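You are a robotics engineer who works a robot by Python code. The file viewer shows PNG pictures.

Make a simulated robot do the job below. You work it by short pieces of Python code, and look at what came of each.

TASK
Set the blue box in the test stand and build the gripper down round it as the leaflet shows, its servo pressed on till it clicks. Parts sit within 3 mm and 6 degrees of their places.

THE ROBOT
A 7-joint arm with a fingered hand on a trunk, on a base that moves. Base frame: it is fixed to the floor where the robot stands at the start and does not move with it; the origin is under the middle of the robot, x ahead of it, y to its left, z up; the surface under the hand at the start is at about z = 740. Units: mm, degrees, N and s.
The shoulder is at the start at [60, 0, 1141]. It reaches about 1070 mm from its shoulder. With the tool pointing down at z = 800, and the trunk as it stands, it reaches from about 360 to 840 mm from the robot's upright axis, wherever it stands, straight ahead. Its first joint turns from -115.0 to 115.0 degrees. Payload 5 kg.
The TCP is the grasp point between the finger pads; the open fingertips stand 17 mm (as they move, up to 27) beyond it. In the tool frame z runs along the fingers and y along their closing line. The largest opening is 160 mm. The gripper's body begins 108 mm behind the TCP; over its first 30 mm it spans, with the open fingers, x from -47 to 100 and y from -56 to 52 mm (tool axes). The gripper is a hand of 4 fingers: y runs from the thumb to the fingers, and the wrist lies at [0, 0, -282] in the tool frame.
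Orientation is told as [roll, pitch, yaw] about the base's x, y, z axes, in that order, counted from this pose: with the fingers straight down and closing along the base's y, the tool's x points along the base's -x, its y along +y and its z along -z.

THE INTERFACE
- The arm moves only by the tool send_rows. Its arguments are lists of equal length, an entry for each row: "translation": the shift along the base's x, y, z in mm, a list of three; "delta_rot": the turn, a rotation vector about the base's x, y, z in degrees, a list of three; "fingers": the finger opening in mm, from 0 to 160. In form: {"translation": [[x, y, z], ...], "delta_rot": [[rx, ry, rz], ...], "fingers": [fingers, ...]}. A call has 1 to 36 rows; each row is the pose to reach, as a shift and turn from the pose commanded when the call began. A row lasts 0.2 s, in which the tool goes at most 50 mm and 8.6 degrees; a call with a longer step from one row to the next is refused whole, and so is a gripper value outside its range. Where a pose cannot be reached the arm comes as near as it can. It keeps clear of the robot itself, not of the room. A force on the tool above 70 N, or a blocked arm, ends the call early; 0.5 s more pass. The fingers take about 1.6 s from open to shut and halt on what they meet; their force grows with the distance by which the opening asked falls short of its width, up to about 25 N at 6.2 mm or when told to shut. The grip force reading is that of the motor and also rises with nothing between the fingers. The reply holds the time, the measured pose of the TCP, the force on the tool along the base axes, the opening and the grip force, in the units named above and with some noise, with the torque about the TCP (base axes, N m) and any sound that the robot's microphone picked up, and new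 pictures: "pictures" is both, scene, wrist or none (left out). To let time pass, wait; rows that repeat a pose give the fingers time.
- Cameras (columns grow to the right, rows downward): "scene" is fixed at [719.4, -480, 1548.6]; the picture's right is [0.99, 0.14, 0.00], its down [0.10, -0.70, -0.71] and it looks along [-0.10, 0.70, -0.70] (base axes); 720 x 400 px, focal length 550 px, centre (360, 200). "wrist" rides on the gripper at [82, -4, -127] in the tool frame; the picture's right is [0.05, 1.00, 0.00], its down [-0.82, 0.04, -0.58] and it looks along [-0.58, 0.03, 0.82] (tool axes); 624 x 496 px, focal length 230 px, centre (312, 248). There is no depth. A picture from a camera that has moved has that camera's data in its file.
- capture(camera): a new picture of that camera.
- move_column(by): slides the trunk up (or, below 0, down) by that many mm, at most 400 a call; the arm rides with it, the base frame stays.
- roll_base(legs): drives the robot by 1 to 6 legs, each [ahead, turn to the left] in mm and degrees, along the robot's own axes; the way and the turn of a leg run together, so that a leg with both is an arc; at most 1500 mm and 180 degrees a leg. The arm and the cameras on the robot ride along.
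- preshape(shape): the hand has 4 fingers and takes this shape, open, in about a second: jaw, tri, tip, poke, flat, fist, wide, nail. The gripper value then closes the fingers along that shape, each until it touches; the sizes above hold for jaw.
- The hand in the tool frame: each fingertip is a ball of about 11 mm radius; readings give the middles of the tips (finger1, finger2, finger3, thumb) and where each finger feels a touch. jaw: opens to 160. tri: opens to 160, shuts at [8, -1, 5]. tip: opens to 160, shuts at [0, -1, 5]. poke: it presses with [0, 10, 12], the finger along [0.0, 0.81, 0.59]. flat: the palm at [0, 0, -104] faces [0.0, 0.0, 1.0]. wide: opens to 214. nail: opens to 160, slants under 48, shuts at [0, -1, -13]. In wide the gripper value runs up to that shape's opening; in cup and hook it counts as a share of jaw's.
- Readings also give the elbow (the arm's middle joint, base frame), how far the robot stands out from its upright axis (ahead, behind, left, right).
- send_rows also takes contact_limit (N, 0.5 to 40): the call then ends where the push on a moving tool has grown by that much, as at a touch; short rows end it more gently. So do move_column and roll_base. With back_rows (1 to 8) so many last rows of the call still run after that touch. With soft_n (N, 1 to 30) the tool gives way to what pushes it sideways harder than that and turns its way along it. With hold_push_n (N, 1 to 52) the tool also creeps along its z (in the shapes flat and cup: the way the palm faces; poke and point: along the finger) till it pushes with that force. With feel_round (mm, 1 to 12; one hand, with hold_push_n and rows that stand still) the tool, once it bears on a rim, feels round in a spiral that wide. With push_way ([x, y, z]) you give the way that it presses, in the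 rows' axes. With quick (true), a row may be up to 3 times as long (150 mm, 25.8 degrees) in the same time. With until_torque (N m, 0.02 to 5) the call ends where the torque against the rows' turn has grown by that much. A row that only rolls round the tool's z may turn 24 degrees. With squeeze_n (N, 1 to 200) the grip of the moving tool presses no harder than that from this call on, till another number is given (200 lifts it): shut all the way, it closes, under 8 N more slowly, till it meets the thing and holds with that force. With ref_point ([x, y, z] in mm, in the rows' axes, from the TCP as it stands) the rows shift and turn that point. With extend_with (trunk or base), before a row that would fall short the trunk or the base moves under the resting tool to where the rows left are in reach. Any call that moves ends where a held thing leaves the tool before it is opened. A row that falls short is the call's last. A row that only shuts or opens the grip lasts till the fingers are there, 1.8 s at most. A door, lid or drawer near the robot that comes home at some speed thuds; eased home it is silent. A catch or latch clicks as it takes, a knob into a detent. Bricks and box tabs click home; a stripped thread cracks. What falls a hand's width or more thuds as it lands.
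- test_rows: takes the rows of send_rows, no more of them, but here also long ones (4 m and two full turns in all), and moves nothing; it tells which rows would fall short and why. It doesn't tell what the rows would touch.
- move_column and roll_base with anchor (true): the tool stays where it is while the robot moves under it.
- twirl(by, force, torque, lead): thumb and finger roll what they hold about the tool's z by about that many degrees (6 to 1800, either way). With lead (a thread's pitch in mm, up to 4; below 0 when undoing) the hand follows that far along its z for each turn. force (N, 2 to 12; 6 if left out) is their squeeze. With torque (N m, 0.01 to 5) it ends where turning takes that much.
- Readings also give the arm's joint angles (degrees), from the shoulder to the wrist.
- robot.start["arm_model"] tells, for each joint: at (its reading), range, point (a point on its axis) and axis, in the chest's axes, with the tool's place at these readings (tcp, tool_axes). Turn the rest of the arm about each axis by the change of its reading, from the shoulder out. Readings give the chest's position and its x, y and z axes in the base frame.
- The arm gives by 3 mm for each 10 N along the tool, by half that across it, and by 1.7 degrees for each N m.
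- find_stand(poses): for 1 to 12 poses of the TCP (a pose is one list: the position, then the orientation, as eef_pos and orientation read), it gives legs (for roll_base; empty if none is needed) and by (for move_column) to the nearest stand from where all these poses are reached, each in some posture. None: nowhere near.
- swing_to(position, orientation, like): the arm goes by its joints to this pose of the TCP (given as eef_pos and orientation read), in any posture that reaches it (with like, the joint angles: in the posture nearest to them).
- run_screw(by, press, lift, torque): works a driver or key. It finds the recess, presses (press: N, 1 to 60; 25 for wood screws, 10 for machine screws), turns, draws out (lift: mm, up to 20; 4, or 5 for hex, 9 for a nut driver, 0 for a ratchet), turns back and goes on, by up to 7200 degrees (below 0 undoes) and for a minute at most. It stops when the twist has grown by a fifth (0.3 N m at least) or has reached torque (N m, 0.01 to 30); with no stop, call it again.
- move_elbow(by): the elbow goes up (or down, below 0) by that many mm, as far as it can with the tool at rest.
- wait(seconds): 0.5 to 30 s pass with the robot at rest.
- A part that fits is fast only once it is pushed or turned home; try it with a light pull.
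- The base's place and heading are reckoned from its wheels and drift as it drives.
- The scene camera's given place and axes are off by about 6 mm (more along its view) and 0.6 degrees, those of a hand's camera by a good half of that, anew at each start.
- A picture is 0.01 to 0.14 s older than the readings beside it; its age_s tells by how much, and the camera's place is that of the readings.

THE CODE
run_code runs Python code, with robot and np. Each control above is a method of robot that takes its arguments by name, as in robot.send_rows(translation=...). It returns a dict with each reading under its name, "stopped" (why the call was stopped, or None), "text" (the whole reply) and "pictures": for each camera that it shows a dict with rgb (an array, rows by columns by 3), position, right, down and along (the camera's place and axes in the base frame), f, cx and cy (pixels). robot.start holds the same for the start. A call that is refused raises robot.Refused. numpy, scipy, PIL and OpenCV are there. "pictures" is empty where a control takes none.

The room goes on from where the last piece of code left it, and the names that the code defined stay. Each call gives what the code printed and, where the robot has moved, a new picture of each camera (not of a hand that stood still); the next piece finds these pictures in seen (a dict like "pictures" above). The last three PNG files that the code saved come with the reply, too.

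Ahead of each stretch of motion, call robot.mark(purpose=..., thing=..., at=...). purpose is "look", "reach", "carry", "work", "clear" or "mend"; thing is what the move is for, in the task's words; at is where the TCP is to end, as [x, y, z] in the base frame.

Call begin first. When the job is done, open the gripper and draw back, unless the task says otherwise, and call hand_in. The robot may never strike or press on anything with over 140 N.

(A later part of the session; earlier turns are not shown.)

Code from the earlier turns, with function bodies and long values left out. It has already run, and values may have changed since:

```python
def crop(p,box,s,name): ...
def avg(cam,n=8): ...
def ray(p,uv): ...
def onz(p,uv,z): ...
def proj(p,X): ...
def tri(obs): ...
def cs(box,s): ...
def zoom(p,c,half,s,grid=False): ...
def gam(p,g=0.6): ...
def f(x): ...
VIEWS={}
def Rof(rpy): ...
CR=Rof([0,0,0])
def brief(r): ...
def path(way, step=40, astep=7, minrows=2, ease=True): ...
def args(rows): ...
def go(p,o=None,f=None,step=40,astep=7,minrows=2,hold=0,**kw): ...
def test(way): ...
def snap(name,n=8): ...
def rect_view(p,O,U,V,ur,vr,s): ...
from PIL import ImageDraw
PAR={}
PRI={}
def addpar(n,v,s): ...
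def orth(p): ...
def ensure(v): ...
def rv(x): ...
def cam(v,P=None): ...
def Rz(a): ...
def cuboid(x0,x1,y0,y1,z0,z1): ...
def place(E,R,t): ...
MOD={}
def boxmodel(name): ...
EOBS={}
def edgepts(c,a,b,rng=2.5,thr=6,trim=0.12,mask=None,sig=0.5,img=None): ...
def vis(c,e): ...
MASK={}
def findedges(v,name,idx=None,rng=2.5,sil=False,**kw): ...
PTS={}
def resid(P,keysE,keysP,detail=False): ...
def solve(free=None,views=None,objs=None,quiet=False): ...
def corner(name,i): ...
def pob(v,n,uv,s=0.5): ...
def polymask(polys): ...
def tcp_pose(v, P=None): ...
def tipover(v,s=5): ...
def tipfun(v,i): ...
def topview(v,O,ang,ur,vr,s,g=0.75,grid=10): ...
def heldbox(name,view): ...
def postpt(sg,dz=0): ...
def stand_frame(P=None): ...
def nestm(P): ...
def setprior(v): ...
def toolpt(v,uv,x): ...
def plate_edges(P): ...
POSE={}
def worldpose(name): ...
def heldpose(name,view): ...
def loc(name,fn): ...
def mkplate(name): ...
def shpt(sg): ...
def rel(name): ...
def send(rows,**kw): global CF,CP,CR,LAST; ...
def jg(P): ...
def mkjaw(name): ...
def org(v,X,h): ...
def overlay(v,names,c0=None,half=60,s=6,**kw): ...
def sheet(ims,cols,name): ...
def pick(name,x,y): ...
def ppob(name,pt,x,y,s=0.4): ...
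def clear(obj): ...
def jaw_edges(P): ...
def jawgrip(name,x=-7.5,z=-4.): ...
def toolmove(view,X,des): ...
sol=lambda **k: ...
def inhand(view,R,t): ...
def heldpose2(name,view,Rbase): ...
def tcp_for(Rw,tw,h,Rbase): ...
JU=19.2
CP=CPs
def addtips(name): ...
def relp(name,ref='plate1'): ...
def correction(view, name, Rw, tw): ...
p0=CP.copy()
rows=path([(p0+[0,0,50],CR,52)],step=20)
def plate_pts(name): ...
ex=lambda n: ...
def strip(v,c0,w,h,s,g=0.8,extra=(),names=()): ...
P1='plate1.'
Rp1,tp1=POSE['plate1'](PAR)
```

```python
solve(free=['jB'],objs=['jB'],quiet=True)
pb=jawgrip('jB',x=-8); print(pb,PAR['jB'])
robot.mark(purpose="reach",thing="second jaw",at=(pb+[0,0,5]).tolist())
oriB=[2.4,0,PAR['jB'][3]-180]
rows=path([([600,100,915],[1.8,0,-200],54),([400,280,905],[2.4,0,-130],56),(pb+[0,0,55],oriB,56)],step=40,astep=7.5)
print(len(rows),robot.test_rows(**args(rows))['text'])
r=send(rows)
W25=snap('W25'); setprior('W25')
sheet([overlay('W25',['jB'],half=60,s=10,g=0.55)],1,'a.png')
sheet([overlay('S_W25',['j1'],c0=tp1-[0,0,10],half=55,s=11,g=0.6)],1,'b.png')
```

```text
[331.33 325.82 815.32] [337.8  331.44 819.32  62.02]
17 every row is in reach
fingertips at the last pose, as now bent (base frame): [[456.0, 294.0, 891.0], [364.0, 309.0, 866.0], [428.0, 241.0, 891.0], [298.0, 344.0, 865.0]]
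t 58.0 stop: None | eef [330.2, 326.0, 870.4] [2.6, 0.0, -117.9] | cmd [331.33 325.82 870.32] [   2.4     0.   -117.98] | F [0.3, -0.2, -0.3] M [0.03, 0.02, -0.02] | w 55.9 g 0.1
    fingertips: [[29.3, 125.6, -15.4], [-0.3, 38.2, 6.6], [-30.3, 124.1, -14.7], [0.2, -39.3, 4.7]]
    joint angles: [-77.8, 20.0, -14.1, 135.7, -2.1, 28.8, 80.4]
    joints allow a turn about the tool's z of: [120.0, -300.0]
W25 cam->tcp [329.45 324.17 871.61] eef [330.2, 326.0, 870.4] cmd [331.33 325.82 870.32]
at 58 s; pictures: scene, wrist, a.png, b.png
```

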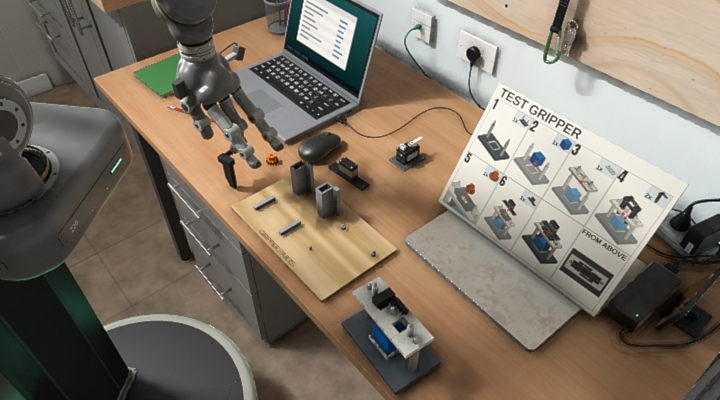

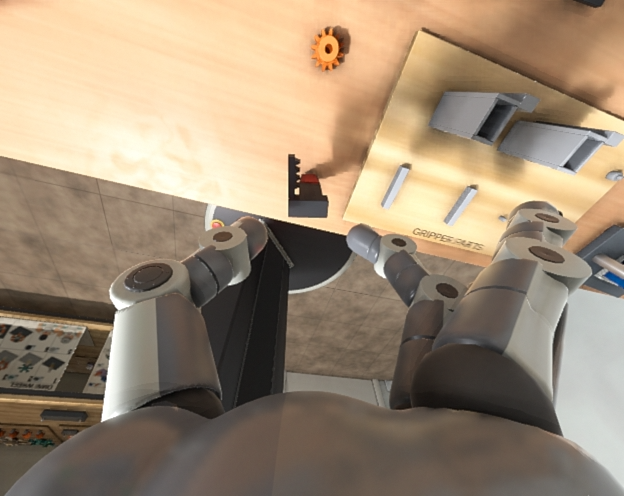

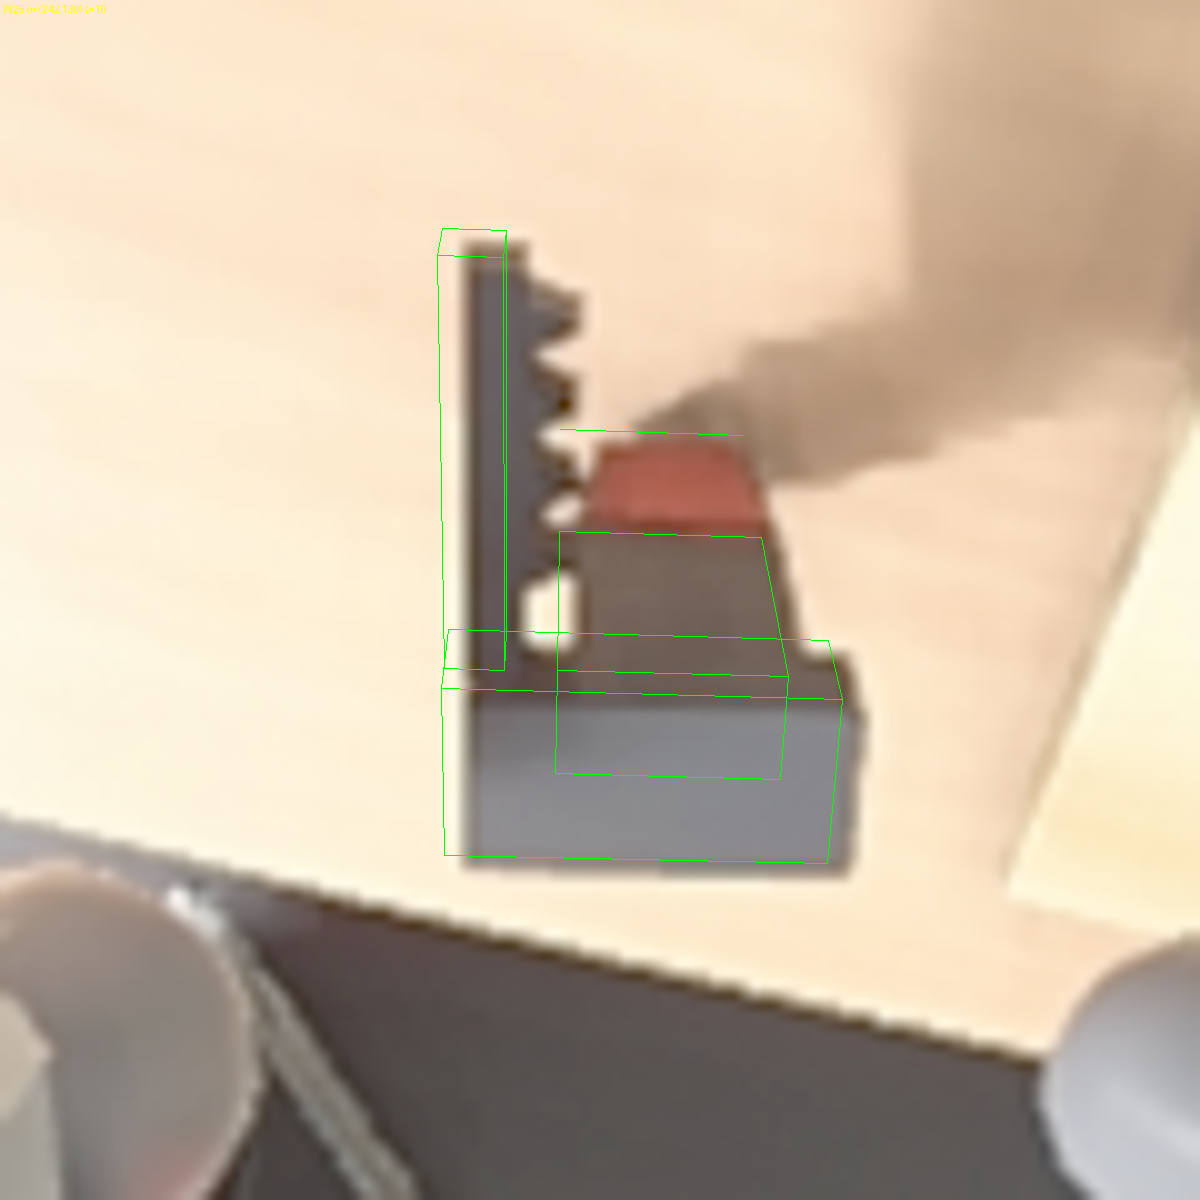

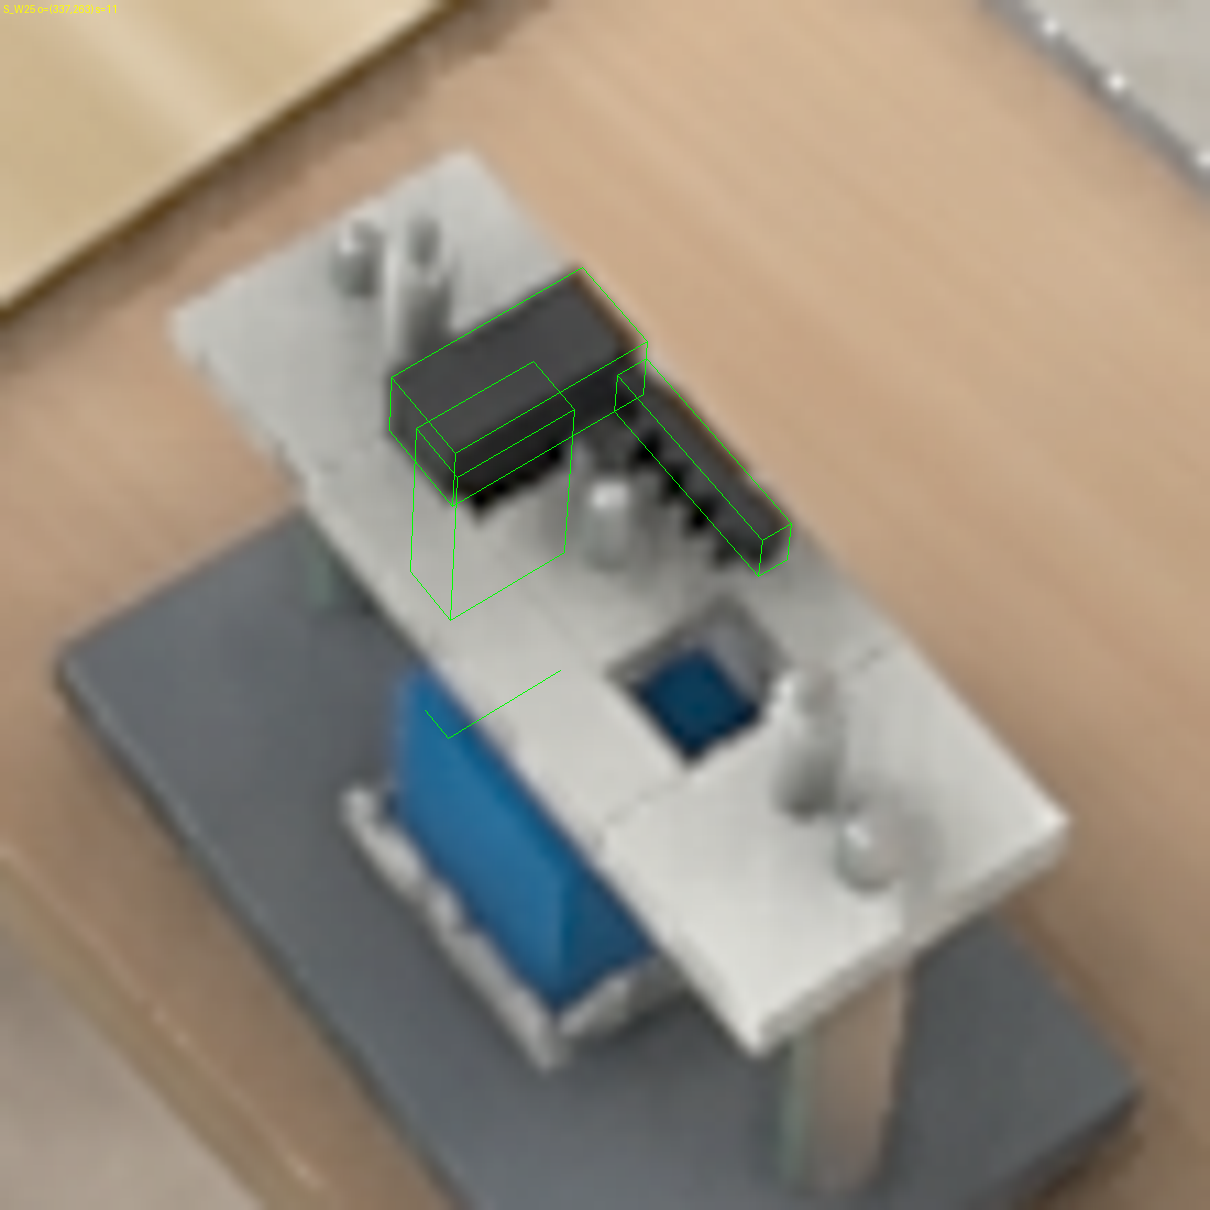

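```python
for n,uv in [(2,(463,703)),(1,(866,713)),(0,(849,879)),(3,(463,869)),(5,(848,655)),(30,(462,242)),(29,(528,243))]: ppob('a.png',f'jB.{n}',*uv,0.3)
PRI['jB']=(np.array([337,331,820.3,62]),np.array([20,20,.5,15])); PRI['v_W25']=(PRI['v_W25'][0],np.array([1,1,.7,.12,.12,.12]))
findedges('W25','board',idx=[0,2,3],rng=3.5,thr=5)
solve(free=['jB','v_W25'],objs=['jB','board'],quiet=True)
findedges('W25','jB',idx=[0,2,3,26],rng=1.5,thr=8)
solve(free=['jB','v_W25'],objs=['jB','board'],quiet=True); print(PAR['jB'],tcp_pose('W25')[1]-CP)
tgt=toolmove('W25',jawgrip('jB',x=-8),[0,-0.8,5.3]); print(tgt)
oriB=[2.4,0,PAR['jB'][3]-180]
rows=path([(tgt+[0,0,22],oriB,50),(tgt,oriB,47)],step=14)
r=send(rows)
W26=snap('W26'); setprior('W26')
for it in range(2): findedges('W26','jB',idx=[0,2,3,26,27],rng=3.5-it*1.5,thr=8); solve(free=['v_W26'],views=['W26'],quiet=it==0)
Rt,t=tcp_pose('W26'); print('grip pt in tool',Rt.T@(jawgrip('jB',x=-8)-t))
sheet([overlay('W26',['jB'],c0=(308,215),half=70,s=9,g=0.55)],1,'a.png')
```

```text
[338.23 331.12 819.8   61.97] [-1.38  0.91 -0.15]
[333.6  324.33 821.28]
t 59.7 stop: None | eef [333.2, 322.9, 821.3] [2.4, 0.2, -118.2] | cmd [333.6  324.33 821.28] [   2.4     0.   -118.03] | F [0.7, -1.2, -0.3] M [0.02, 0.03, -0.01] | w 48.4 g 0.1
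    fingertips: [[29.9, 123.1, -12.4], [-0.3, 34.7, 5.0], [-30.2, 123.3, -13.4], [0.0, -35.7, 3.7]]
    joint angles: [-73.9, 27.6, -10.8, 135.5, 3.3, 20.1, 79.3]
    joints allow a turn about the tool's z of: [140.0, -310.0]
W26 cam->tcp [334.57 323.12 821.59] eef [333.2, 322.9, 821.3] cmd [333.6  324.33 821.28]
v_W26 [-1.33  0.99 -1.17  0.06 -0.    0.01] +- [0.31 0.34 0.39 0.11 0.11 0.11]
cost 16.908785768395795 bad: []
grip pt in tool [ 0.35 -2.7   4.44]
at 60 s; pictures: scene, wrist, a.png
```

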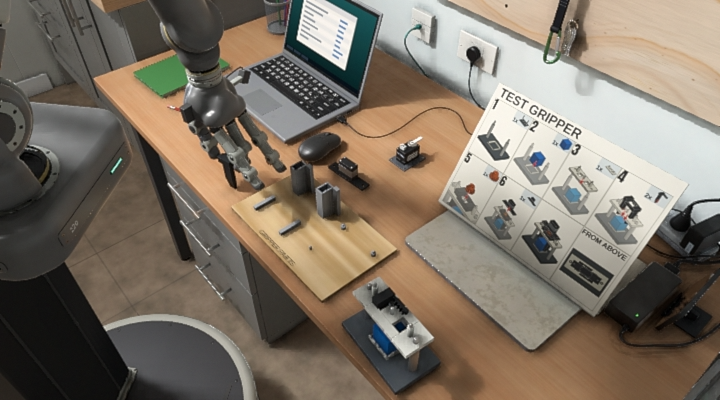

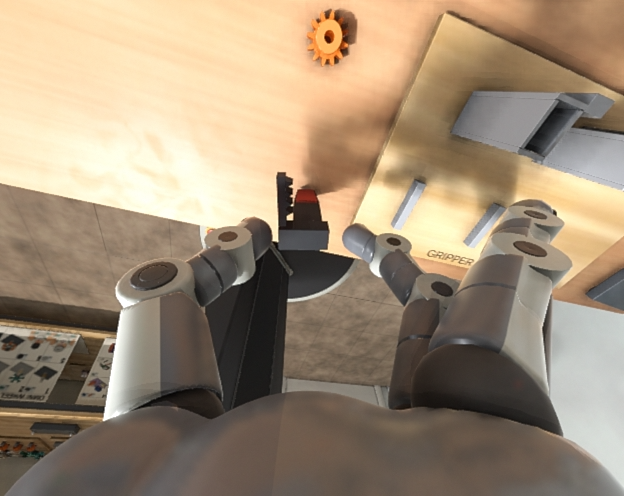

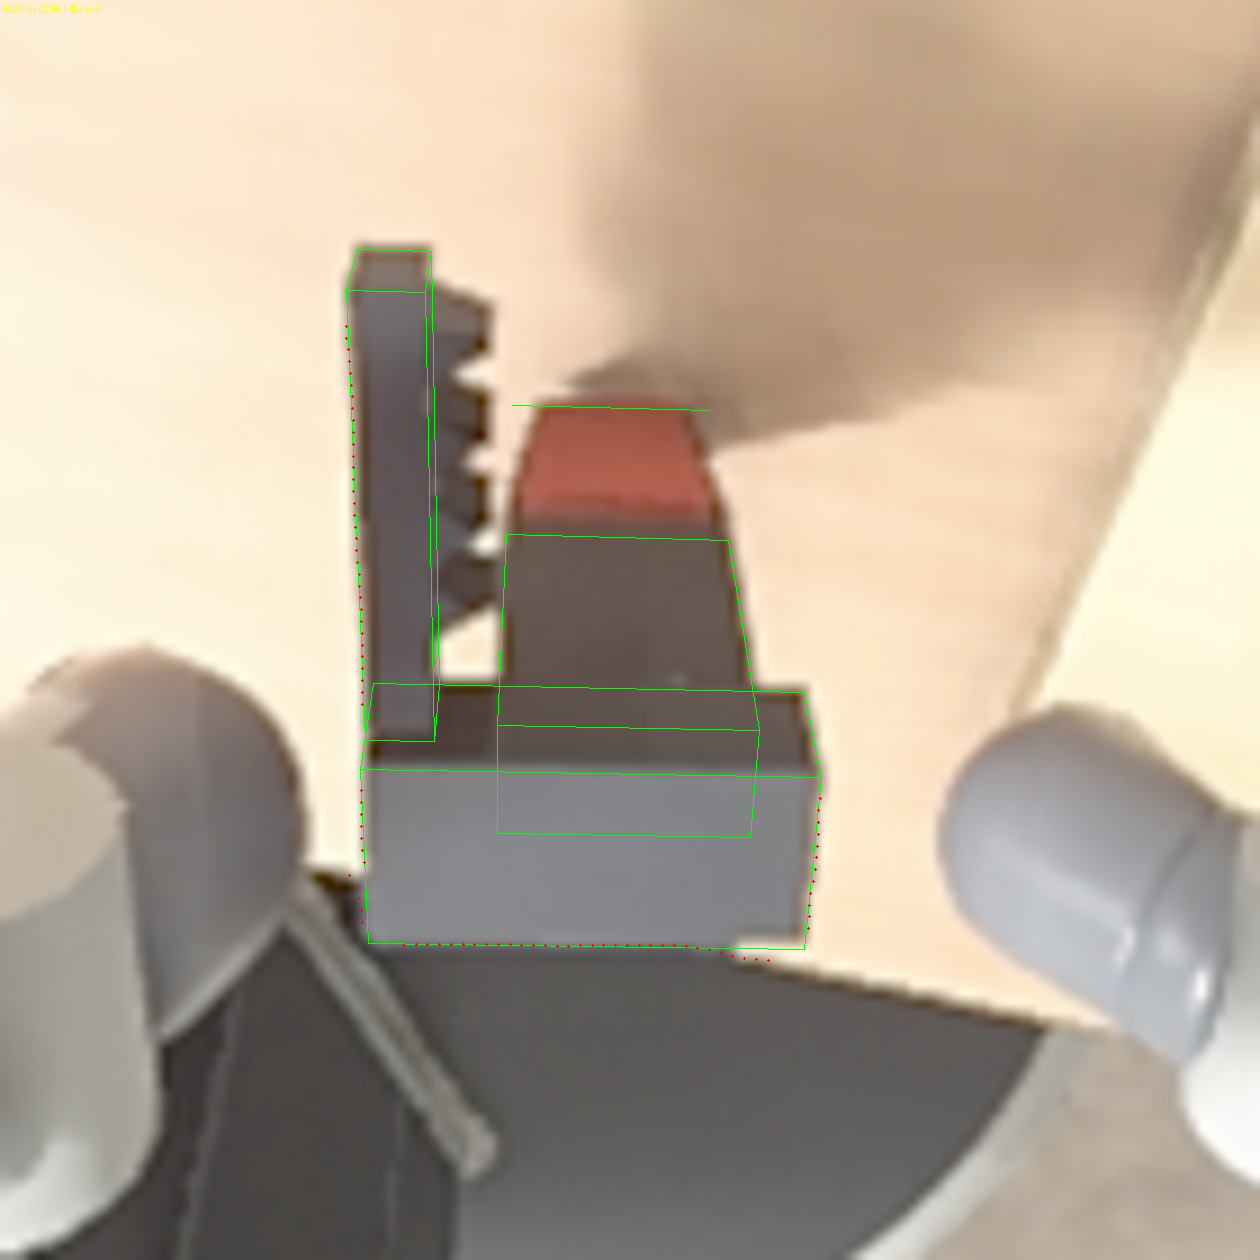

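```python
tgt=toolmove('W26',jawgrip('jB',x=-8),[0.2,-1.3,4.9]); print(tgt-CP)
r=send([(tgt,CR,42.),(tgt,CR,40.),(tgt,CR,0.)],squeeze_n=12)
W27=snap('W27'); setprior('W27')
sheet([overlay('W27',['jB'],c0=(308,215),half=70,s=9,g=0.55)],1,'a.png')
```

```text
[-1.18  0.8   0.4 ]
t 60.9 stop: None | eef [332.3, 325.4, 822.7] [2.4, 0.2, -118.2] | cmd [332.42 325.13 821.68] [   2.4     0.   -118.03] | F [0.3, 0.0, 0.5] M [0.0, 0.02, -0.04] | w 32.1 g 12.3
    mean force: [-0.11, -0.11, 0.37]
    fingertips: [[30.2, 124.4, -14.0], [0.2, 24.1, 4.5], [-30.4, 123.8, -14.0], [0.2, -28.8, 4.3]]
    touch: [-, [-0.5, 15.9, 5.5], -, [0.8, -18.0, 3.9]]
    joint angles: [-74.2, 27.6, -10.8, 135.4, 3.3, 20.3, 79.5]
    joints allow a turn about the tool's z of: [140.0, -310.0]
W27 cam->tcp [333.97 325.32 822.69] eef [332.3, 325.4, 822.7] cmd [332.42 325.13 821.68]
at 61 s; pictures: scene, wrist, a.png
```

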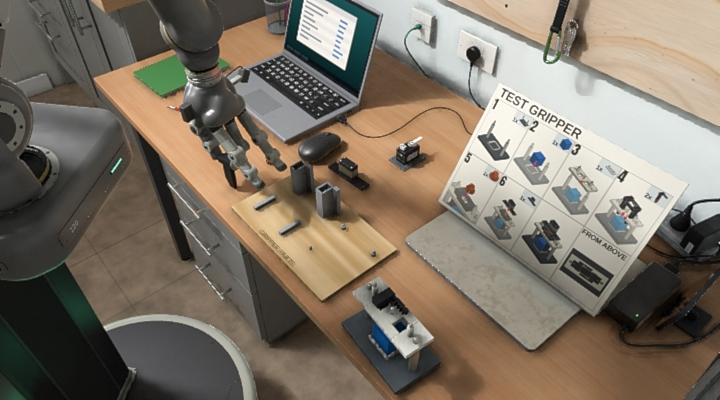

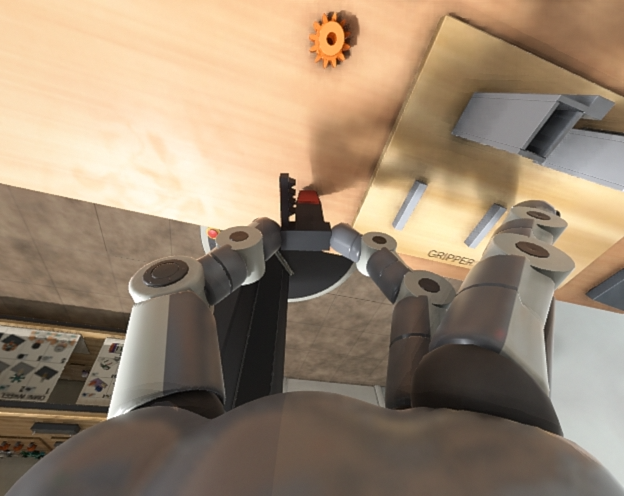

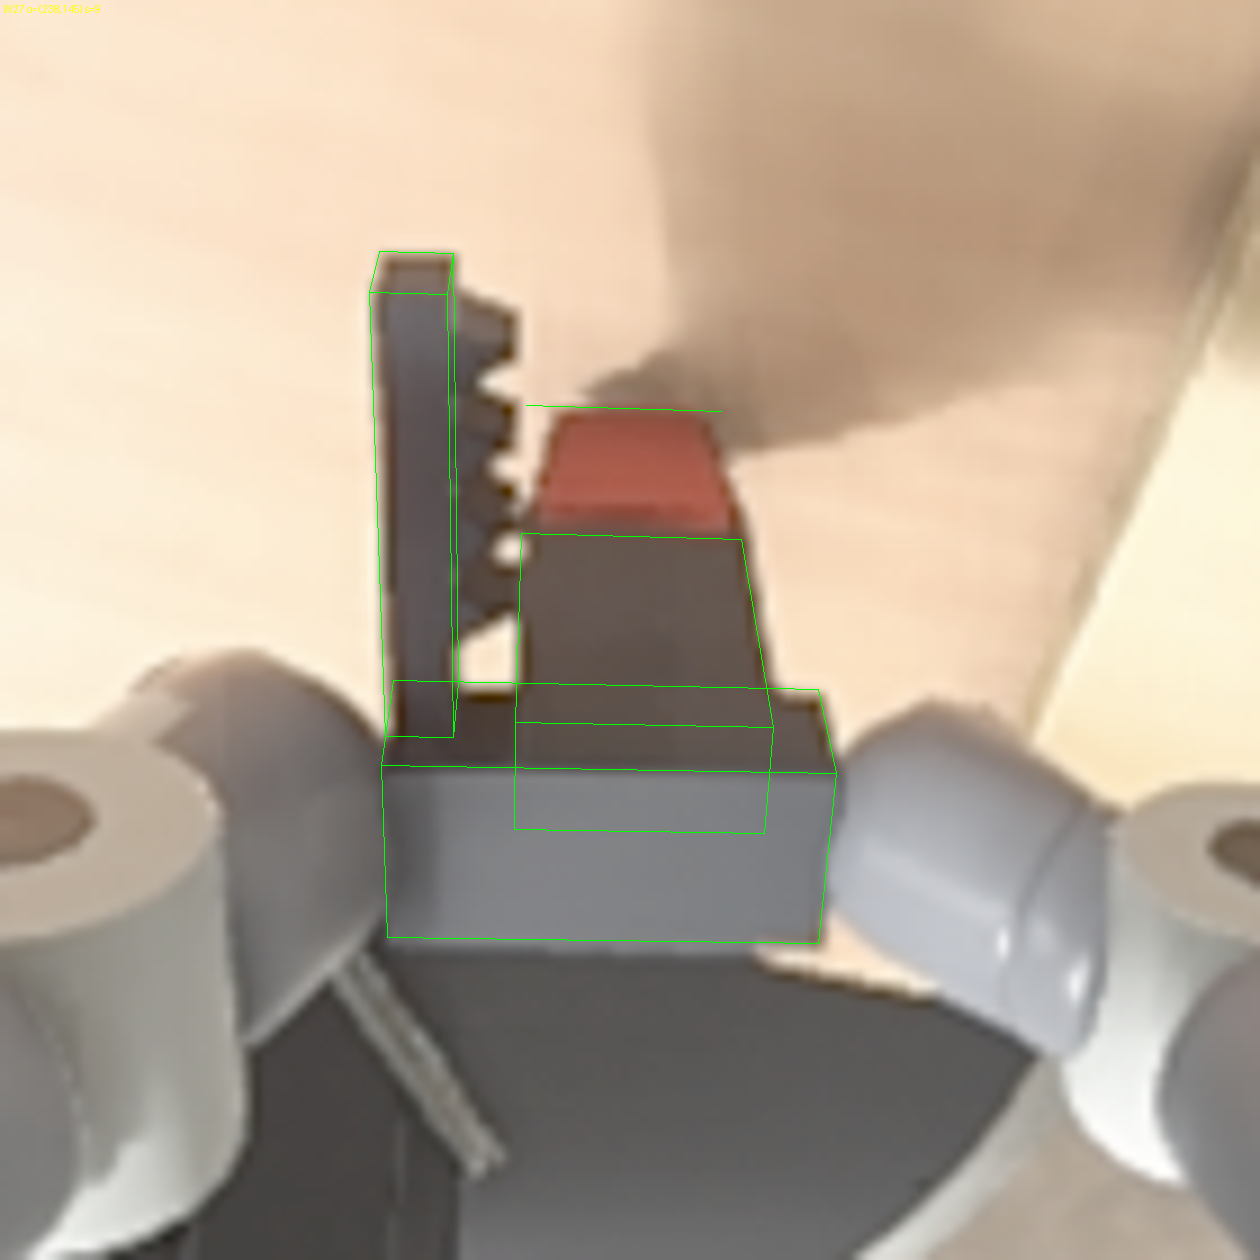

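```python
h0=np.array([8.1,2.1,0.9,-2.2,0,0])
Rj2=Rp1@Rz(180); JU2=19.0
pT,oT=tcp_for(Rj2,tp1+Rp1@np.array([JU2,0,13]),h0,Rz(180)); print(pT,oT.as_euler('xyz',degrees=True))
robot.mark(purpose="carry",thing="second jaw",at=pT.tolist())
p0=CP.copy()
rows=path([(p0+[0,0,10],oriB,0)],step=5,ease=False)
CPs=CP; CP=rows[-1][0]; rows+=path([(p0+[3,-3,65],oriB,0),([390,265,940],[2.4,0,-105],0),([650,20,958],[2.2,0,-52],0),([pT[0]-12,pT[1]+3,955],oT,0),(pT+[0,0,98],oT,0),(pT+[0,0,76],oT,0)],step=34); CP=CPs
print(len(rows),robot.test_rows(**args(rows))['text'])
r=send(rows)
W28=snap('W28'); setprior('W28')
addpar('hj28',h0,[1,1,1,3,3,2]); heldpose2('hj28','W28',Rz(180)); mkjaw('hj28'); addtips('hj28')
sheet([overlay('W28',['hj28','plate1','j1'],c0=(308,170),half=90,s=8,g=0.6,extra=ex('plate1'))],1,'a.png')
sheet([overlay('W28',[],c0=(308,170),half=90,s=8,g=0.6)],1,'b.png')
```

```text
[717.87 -21.89 842.84] [  2.2    0.   -47.31]
22 every row is in reach
fingertips at the last pose, as now bent (base frame): [[788.0, 83.0, 938.0], [736.0, -5.0, 915.0], [829.0, 39.0, 938.0], [697.0, -41.0, 914.0]]
t 65.9 stop: None | eef [718.2, -22.8, 918.6] [2.1, 0.2, -47.3] | cmd [717.87 -21.89 918.84] [  2.2    0.   -47.31] | F [1.2, 1.0, -0.1] M [0.0, -0.03, 0.03] | w 32.2 g 12.1
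    fingertips: [[29.9, 109.0, -1.5], [0.1, 22.9, 4.6], [-29.3, 108.7, -1.4], [-0.4, -27.9, 3.2]]
    touch: [-, [0.3, 16.2, 5.1], -, [0.2, -18.3, 4.1]]
    joint angles: [-11.4, 33.7, -18.5, 101.6, 2.5, 53.5, -72.5]
    joints allow a turn about the tool's z of: [330.0, -140.0]
W28 cam->tcp [719.67 -22.27 919.75] eef [718.2, -22.8, 918.6] cmd [717.87 -21.89 918.84]
at 66 s; pictures: scene, wrist, a.png, b.png
```

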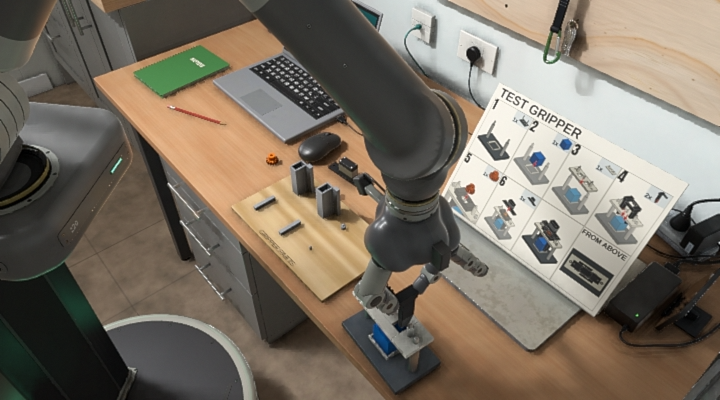

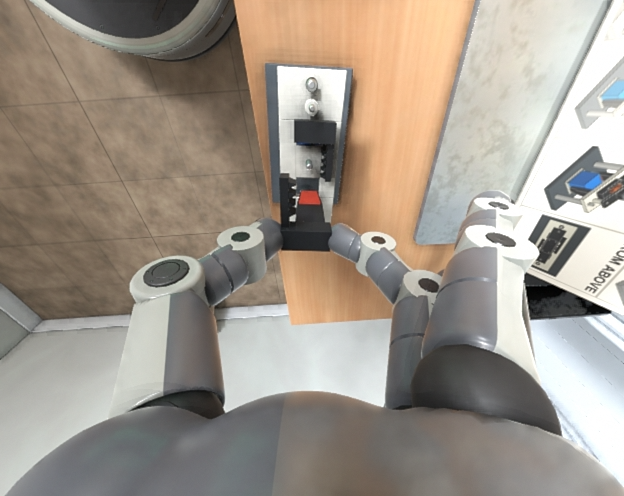

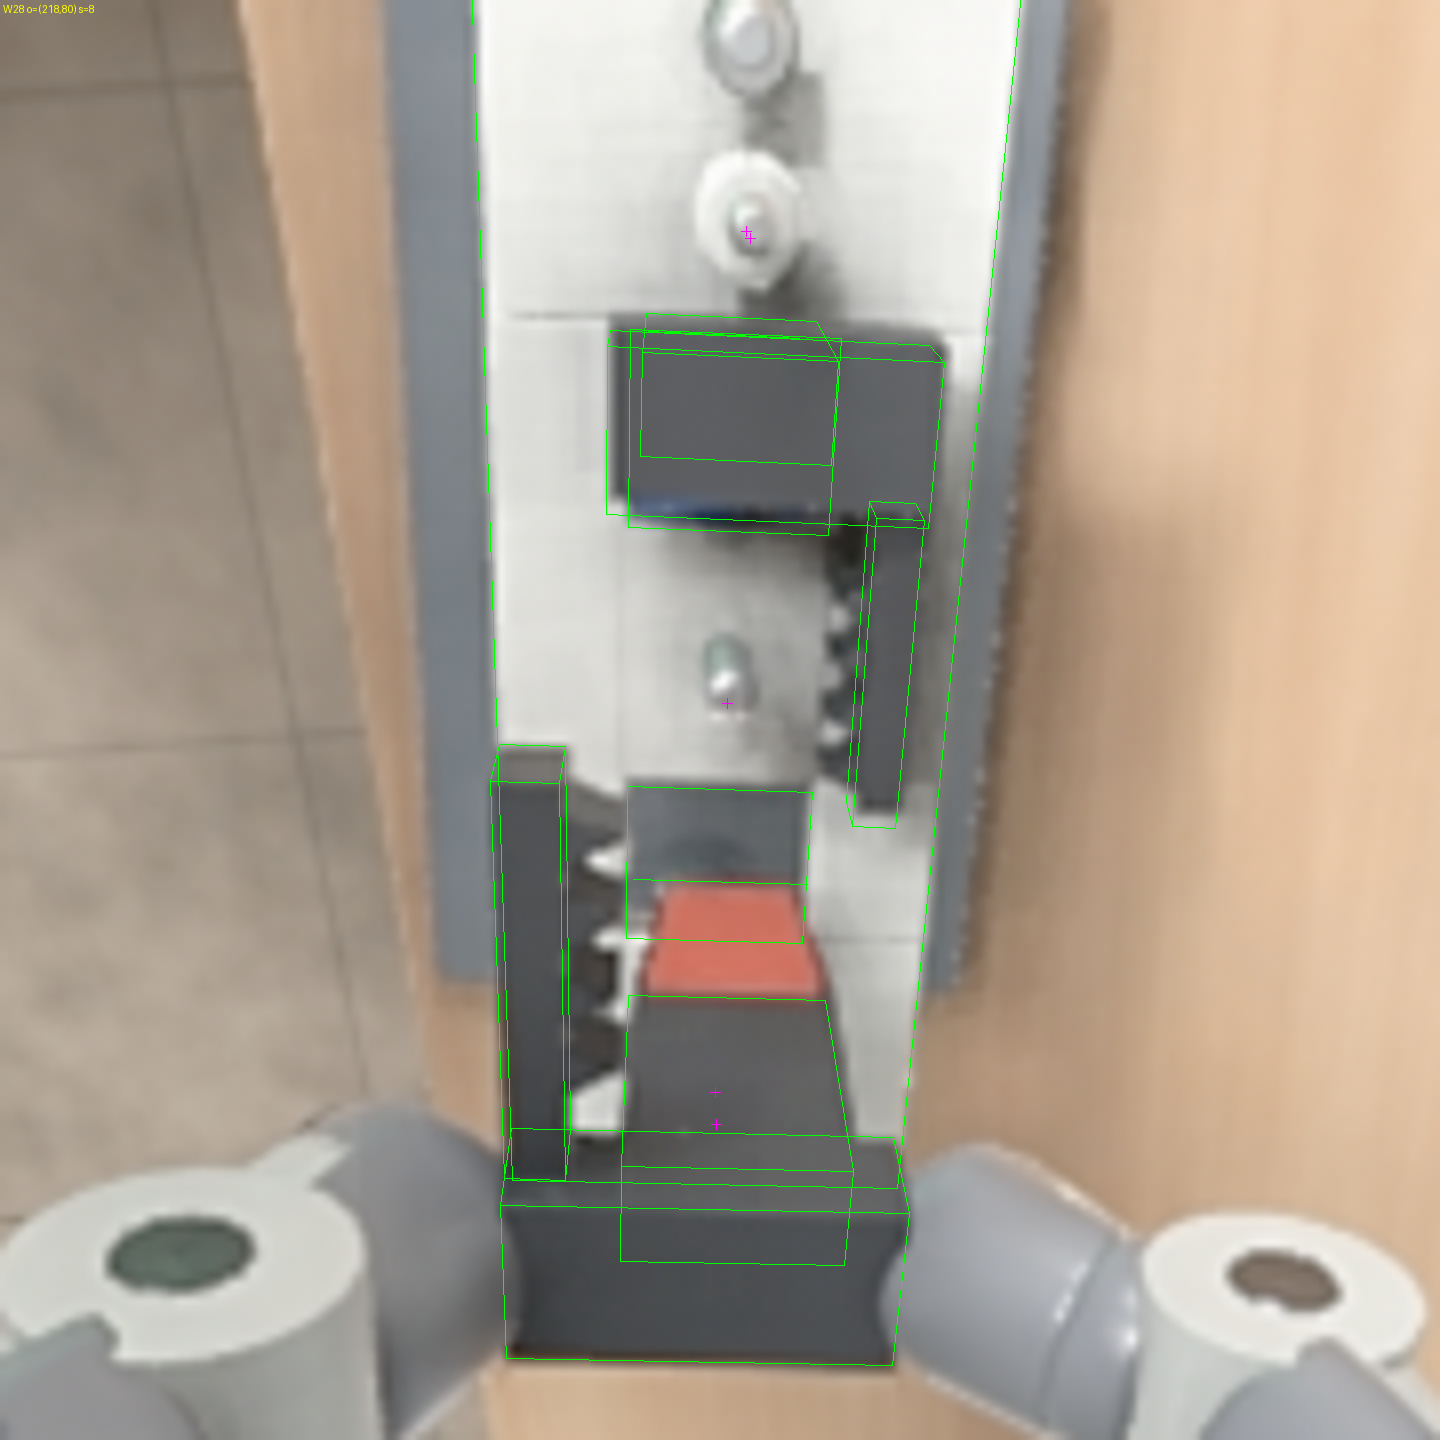

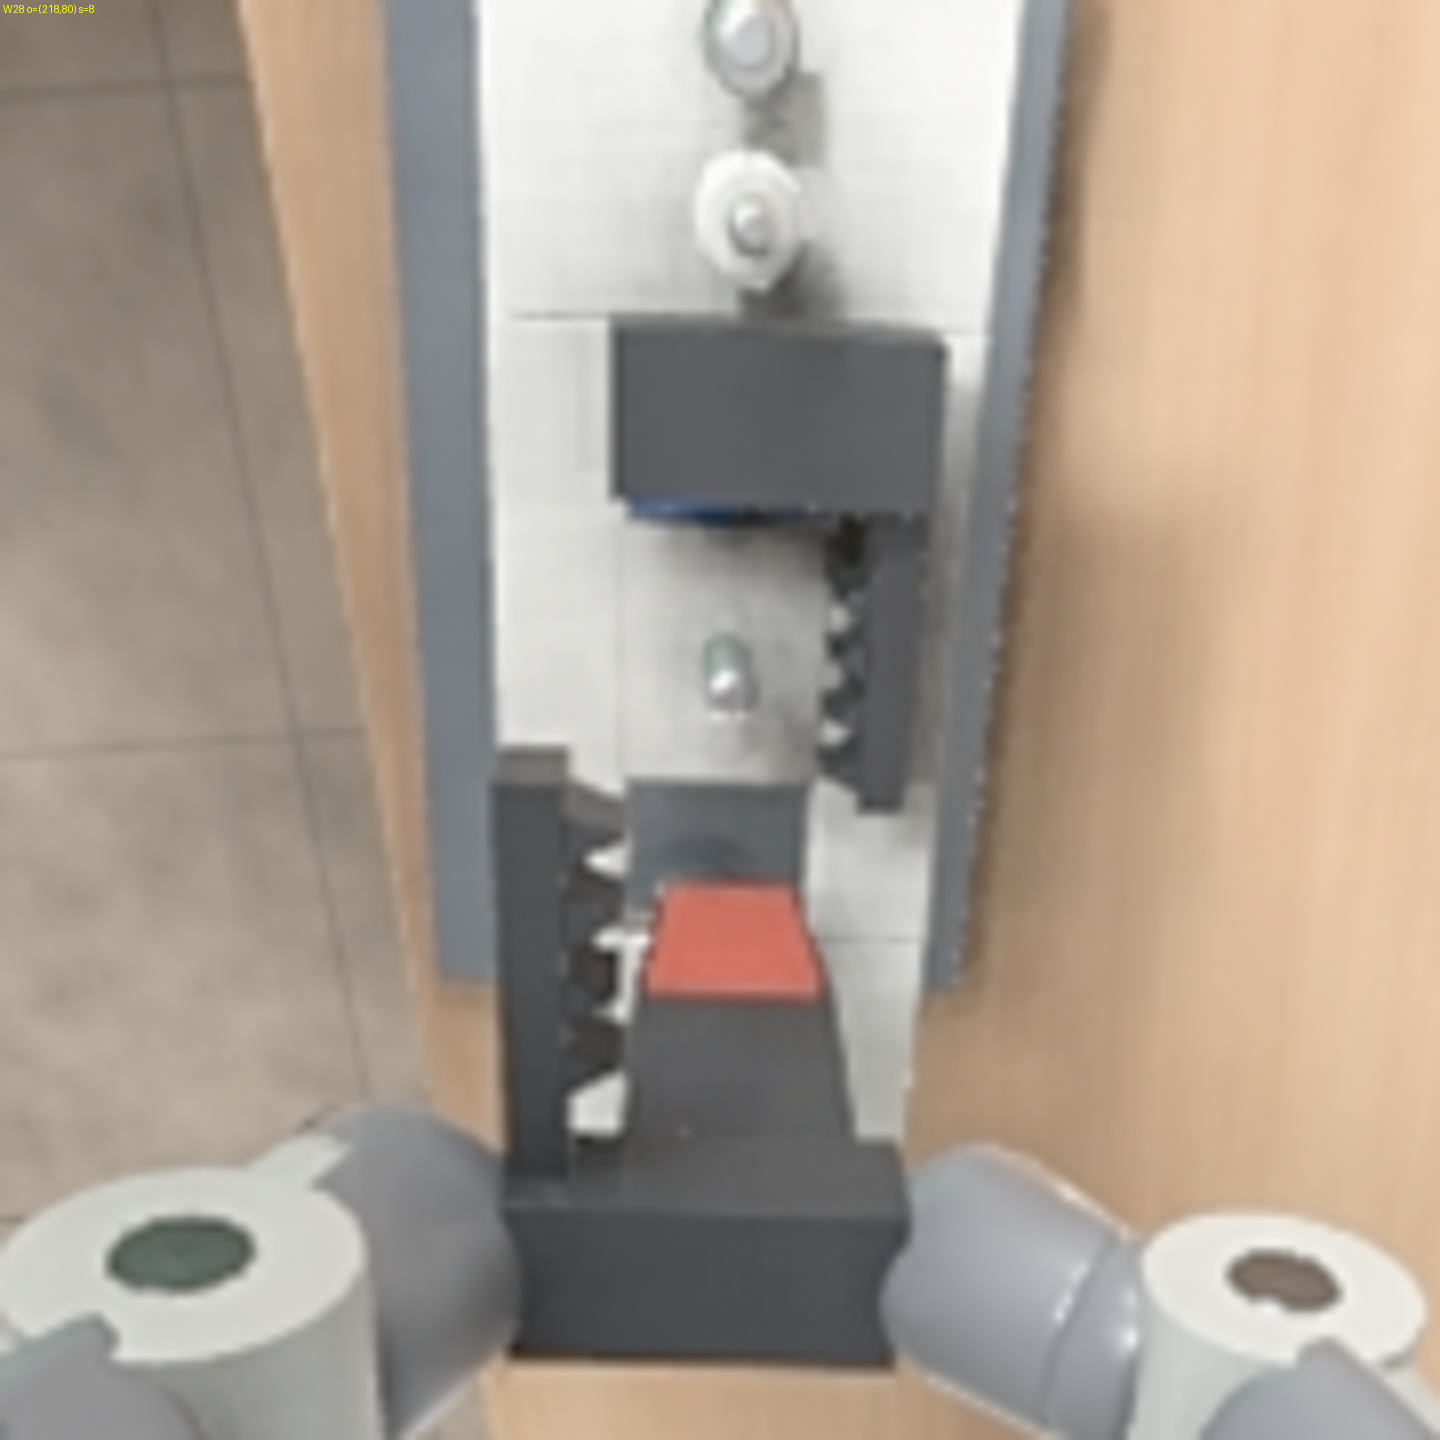

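```python
for n,x,y,s in [('posts.1',749,36,.35),(P1+'stm',750,224,.35),(P1+'shm',748,218,.35),(P1+'ax',727,688,.5),(P1+'16',627,779,.35),(P1+'19',810,785,.35),(P1+'13',629,520,.5),
   ('j1.0',611,328,.4),('j1.3',947,347,.4),('j1.1',611,497,.35),('j1.2',930,513,.5),('j1.26',900,812,.35),('j1.25',857,810,.35),('j1.4',612,314,.35),
   ('hj28.t0',666,883,.3),('hj28.t1',792,886,.3),('hj28.30',497,746,.3),('hj28.29',569,748,.3),('hj28.26',492,783,.3),('hj28.5',897,1140,.3)]: ppob('b.png',n,x,y,s)
EOBS[('W28','plate1',17)]=np.array([pick('b.png',x,y)[1] for x,y in((830,938),(870,939),(905,940))])
EOBS[('W28','plate1',15)]=np.array([pick('b.png',x,y)[1] for x,y in((520,315),(580,318),(965,331))])
MASK['W28']=polymask([[(276,170),(286,170),(286,255),(276,255)],[(326,218),(360,218),(360,255),(326,255)]])
c=cam('W28'); E=MOD['plate1'](PAR)
for i in(0,2): EOBS[('W28','plate1',i)]=edgepts(c,E[i][0],E[i][1],rng=2,mask=MASK['W28'])
MASK['W28']=polymask([[(255,222),(284,222),(284,250),(255,250)],[(327,226),(360,226),(360,250),(327,250)]])
findedges('W28','hj28',idx=[3,21,22,26],rng=1.5,thr=8)
fr2=['plate1','pp','j1','posts','v_W17','v_W21','v_W23','v_W24','v_W28','hj28']
solve(free=fr2,quiet=True)
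for n in fr2: print(n,PAR[n])
Rp1,tp1=POSE['plate1'](PAR); print('j1',relp('j1'),'hj',relp('hj28'),tcp_pose('W28')[1]-CP)
print('tip',Rp1.T@((PTS['hj28.t0'](PAR)+PTS['hj28.t1'](PAR))/2-tp1))
sheet([overlay('W28',['hj28','plate1','j1'],c0=(308,170),half=90,s=8,g=0.6,extra=ex('plate1'))],1,'a.png')
```

```text
plate1 [700.94  -0.4  828.91 -47.31]
pp [15.19 44.14 28.48 20.32]
j1 [688.6   13.72 842.95 -47.41]
posts [58.18 87.86 -0.57 -0.04]
v_W17 [-0.35 -0.54 -0.3   0.03 -0.05  0.01]
v_W21 [-1.3  -0.6  -0.12 -0.04  0.01 -0.01]
v_W23 [-0.77  0.28 -1.03 -0.1  -0.04  0.04]
v_W24 [-0.93 -0.01 -1.38 -0.02 -0.05 -0.08]
v_W28 [-1.01 -0.31 -0.57 -0.03  0.    0.03]
hj28 [ 8.32  2.21 -0.21 -1.37  0.33  0.13]
j1 (array([-18.75,   0.5 ,  14.04]), array([ 0. ,  0. , -0.1])) hj (array([20.16,  0.15, 90.68]), array([  -0.75,   -0.46, -179.91])) [ 0.87 -0.83  0.44]
tip [23.04  0.73 10.66]
at 66 s; pictures: a.png
```

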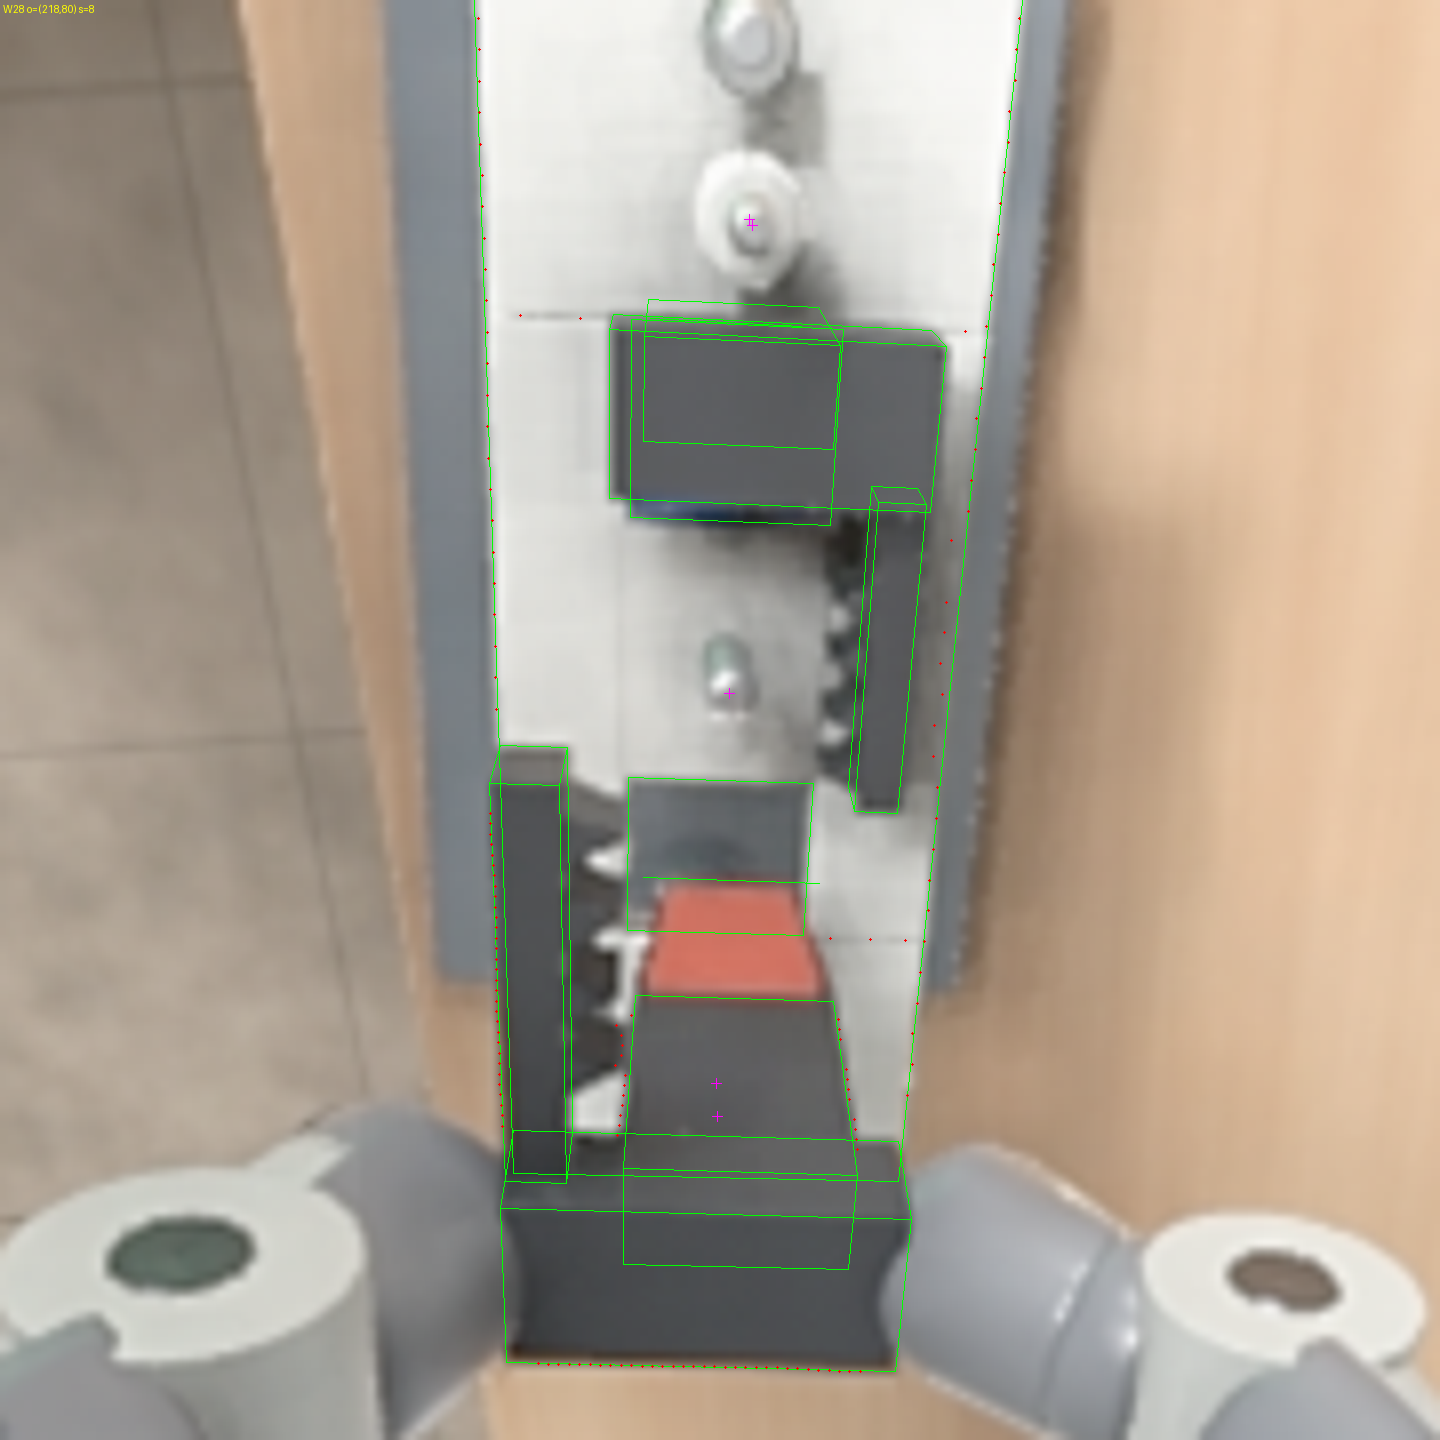

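```python
Rj2=Rp1@Rz(180); JU2=19.1
pT,oT=correction('W28','hj28',Rj2,tp1+Rp1@np.array([JU2,0,13.5])); print(pT,oT.as_euler('xyz',degrees=True))
rows=[(pT+[0,0,z],oT,0) for z in [72,67,62,57,52,47,42,38,35]]
r=send(rows,contact_limit=3)
W29=snap('W29'); setprior('W29')
addpar('hj29',PAR['hj28'],[.5,.5,.3,1,1,1]); heldpose2('hj29','W29',Rz(180)); mkjaw('hj29')
sheet([overlay('W29',['hj29','plate1','j1'],c0=(308,170),half=90,s=8,g=0.6,extra=ex('plate1'))],1,'a.png')
sheet([overlay('W29',[],c0=(308,170),half=90,s=8,g=0.6)],1,'b.png')
```

```text
[717.03 -21.23 841.75] [  1.45  -0.46 -47.4 ]
t 68.1 stop: None | eef [717.2, -20.8, 876.4] [1.3, -0.3, -47.4] | cmd [717.03 -21.23 876.75] [  1.45  -0.46 -47.4 ] | F [-0.2, 0.1, 0.0] M [-0.01, 0.0, 0.02] | w 32.2 g 12.0
    fingertips: [[29.9, 109.0, -1.5], [0.1, 22.9, 4.6], [-29.3, 108.7, -1.4], [-0.4, -27.9, 3.2]]
    touch: [-, [0.0, 16.4, 5.4], -, [0.1, -17.8, 3.7]]
    joint angles: [-11.0, 37.9, -17.4, 102.2, 4.6, 48.2, -71.0]
    joints allow a turn about the tool's z of: [320.0, -140.0]
W29 cam->tcp [718.12 -21.79 877.85] eef [717.2, -20.8, 876.4] cmd [717.03 -21.23 876.75]
at 68 s; pictures: scene, wrist, a.png, b.png
```

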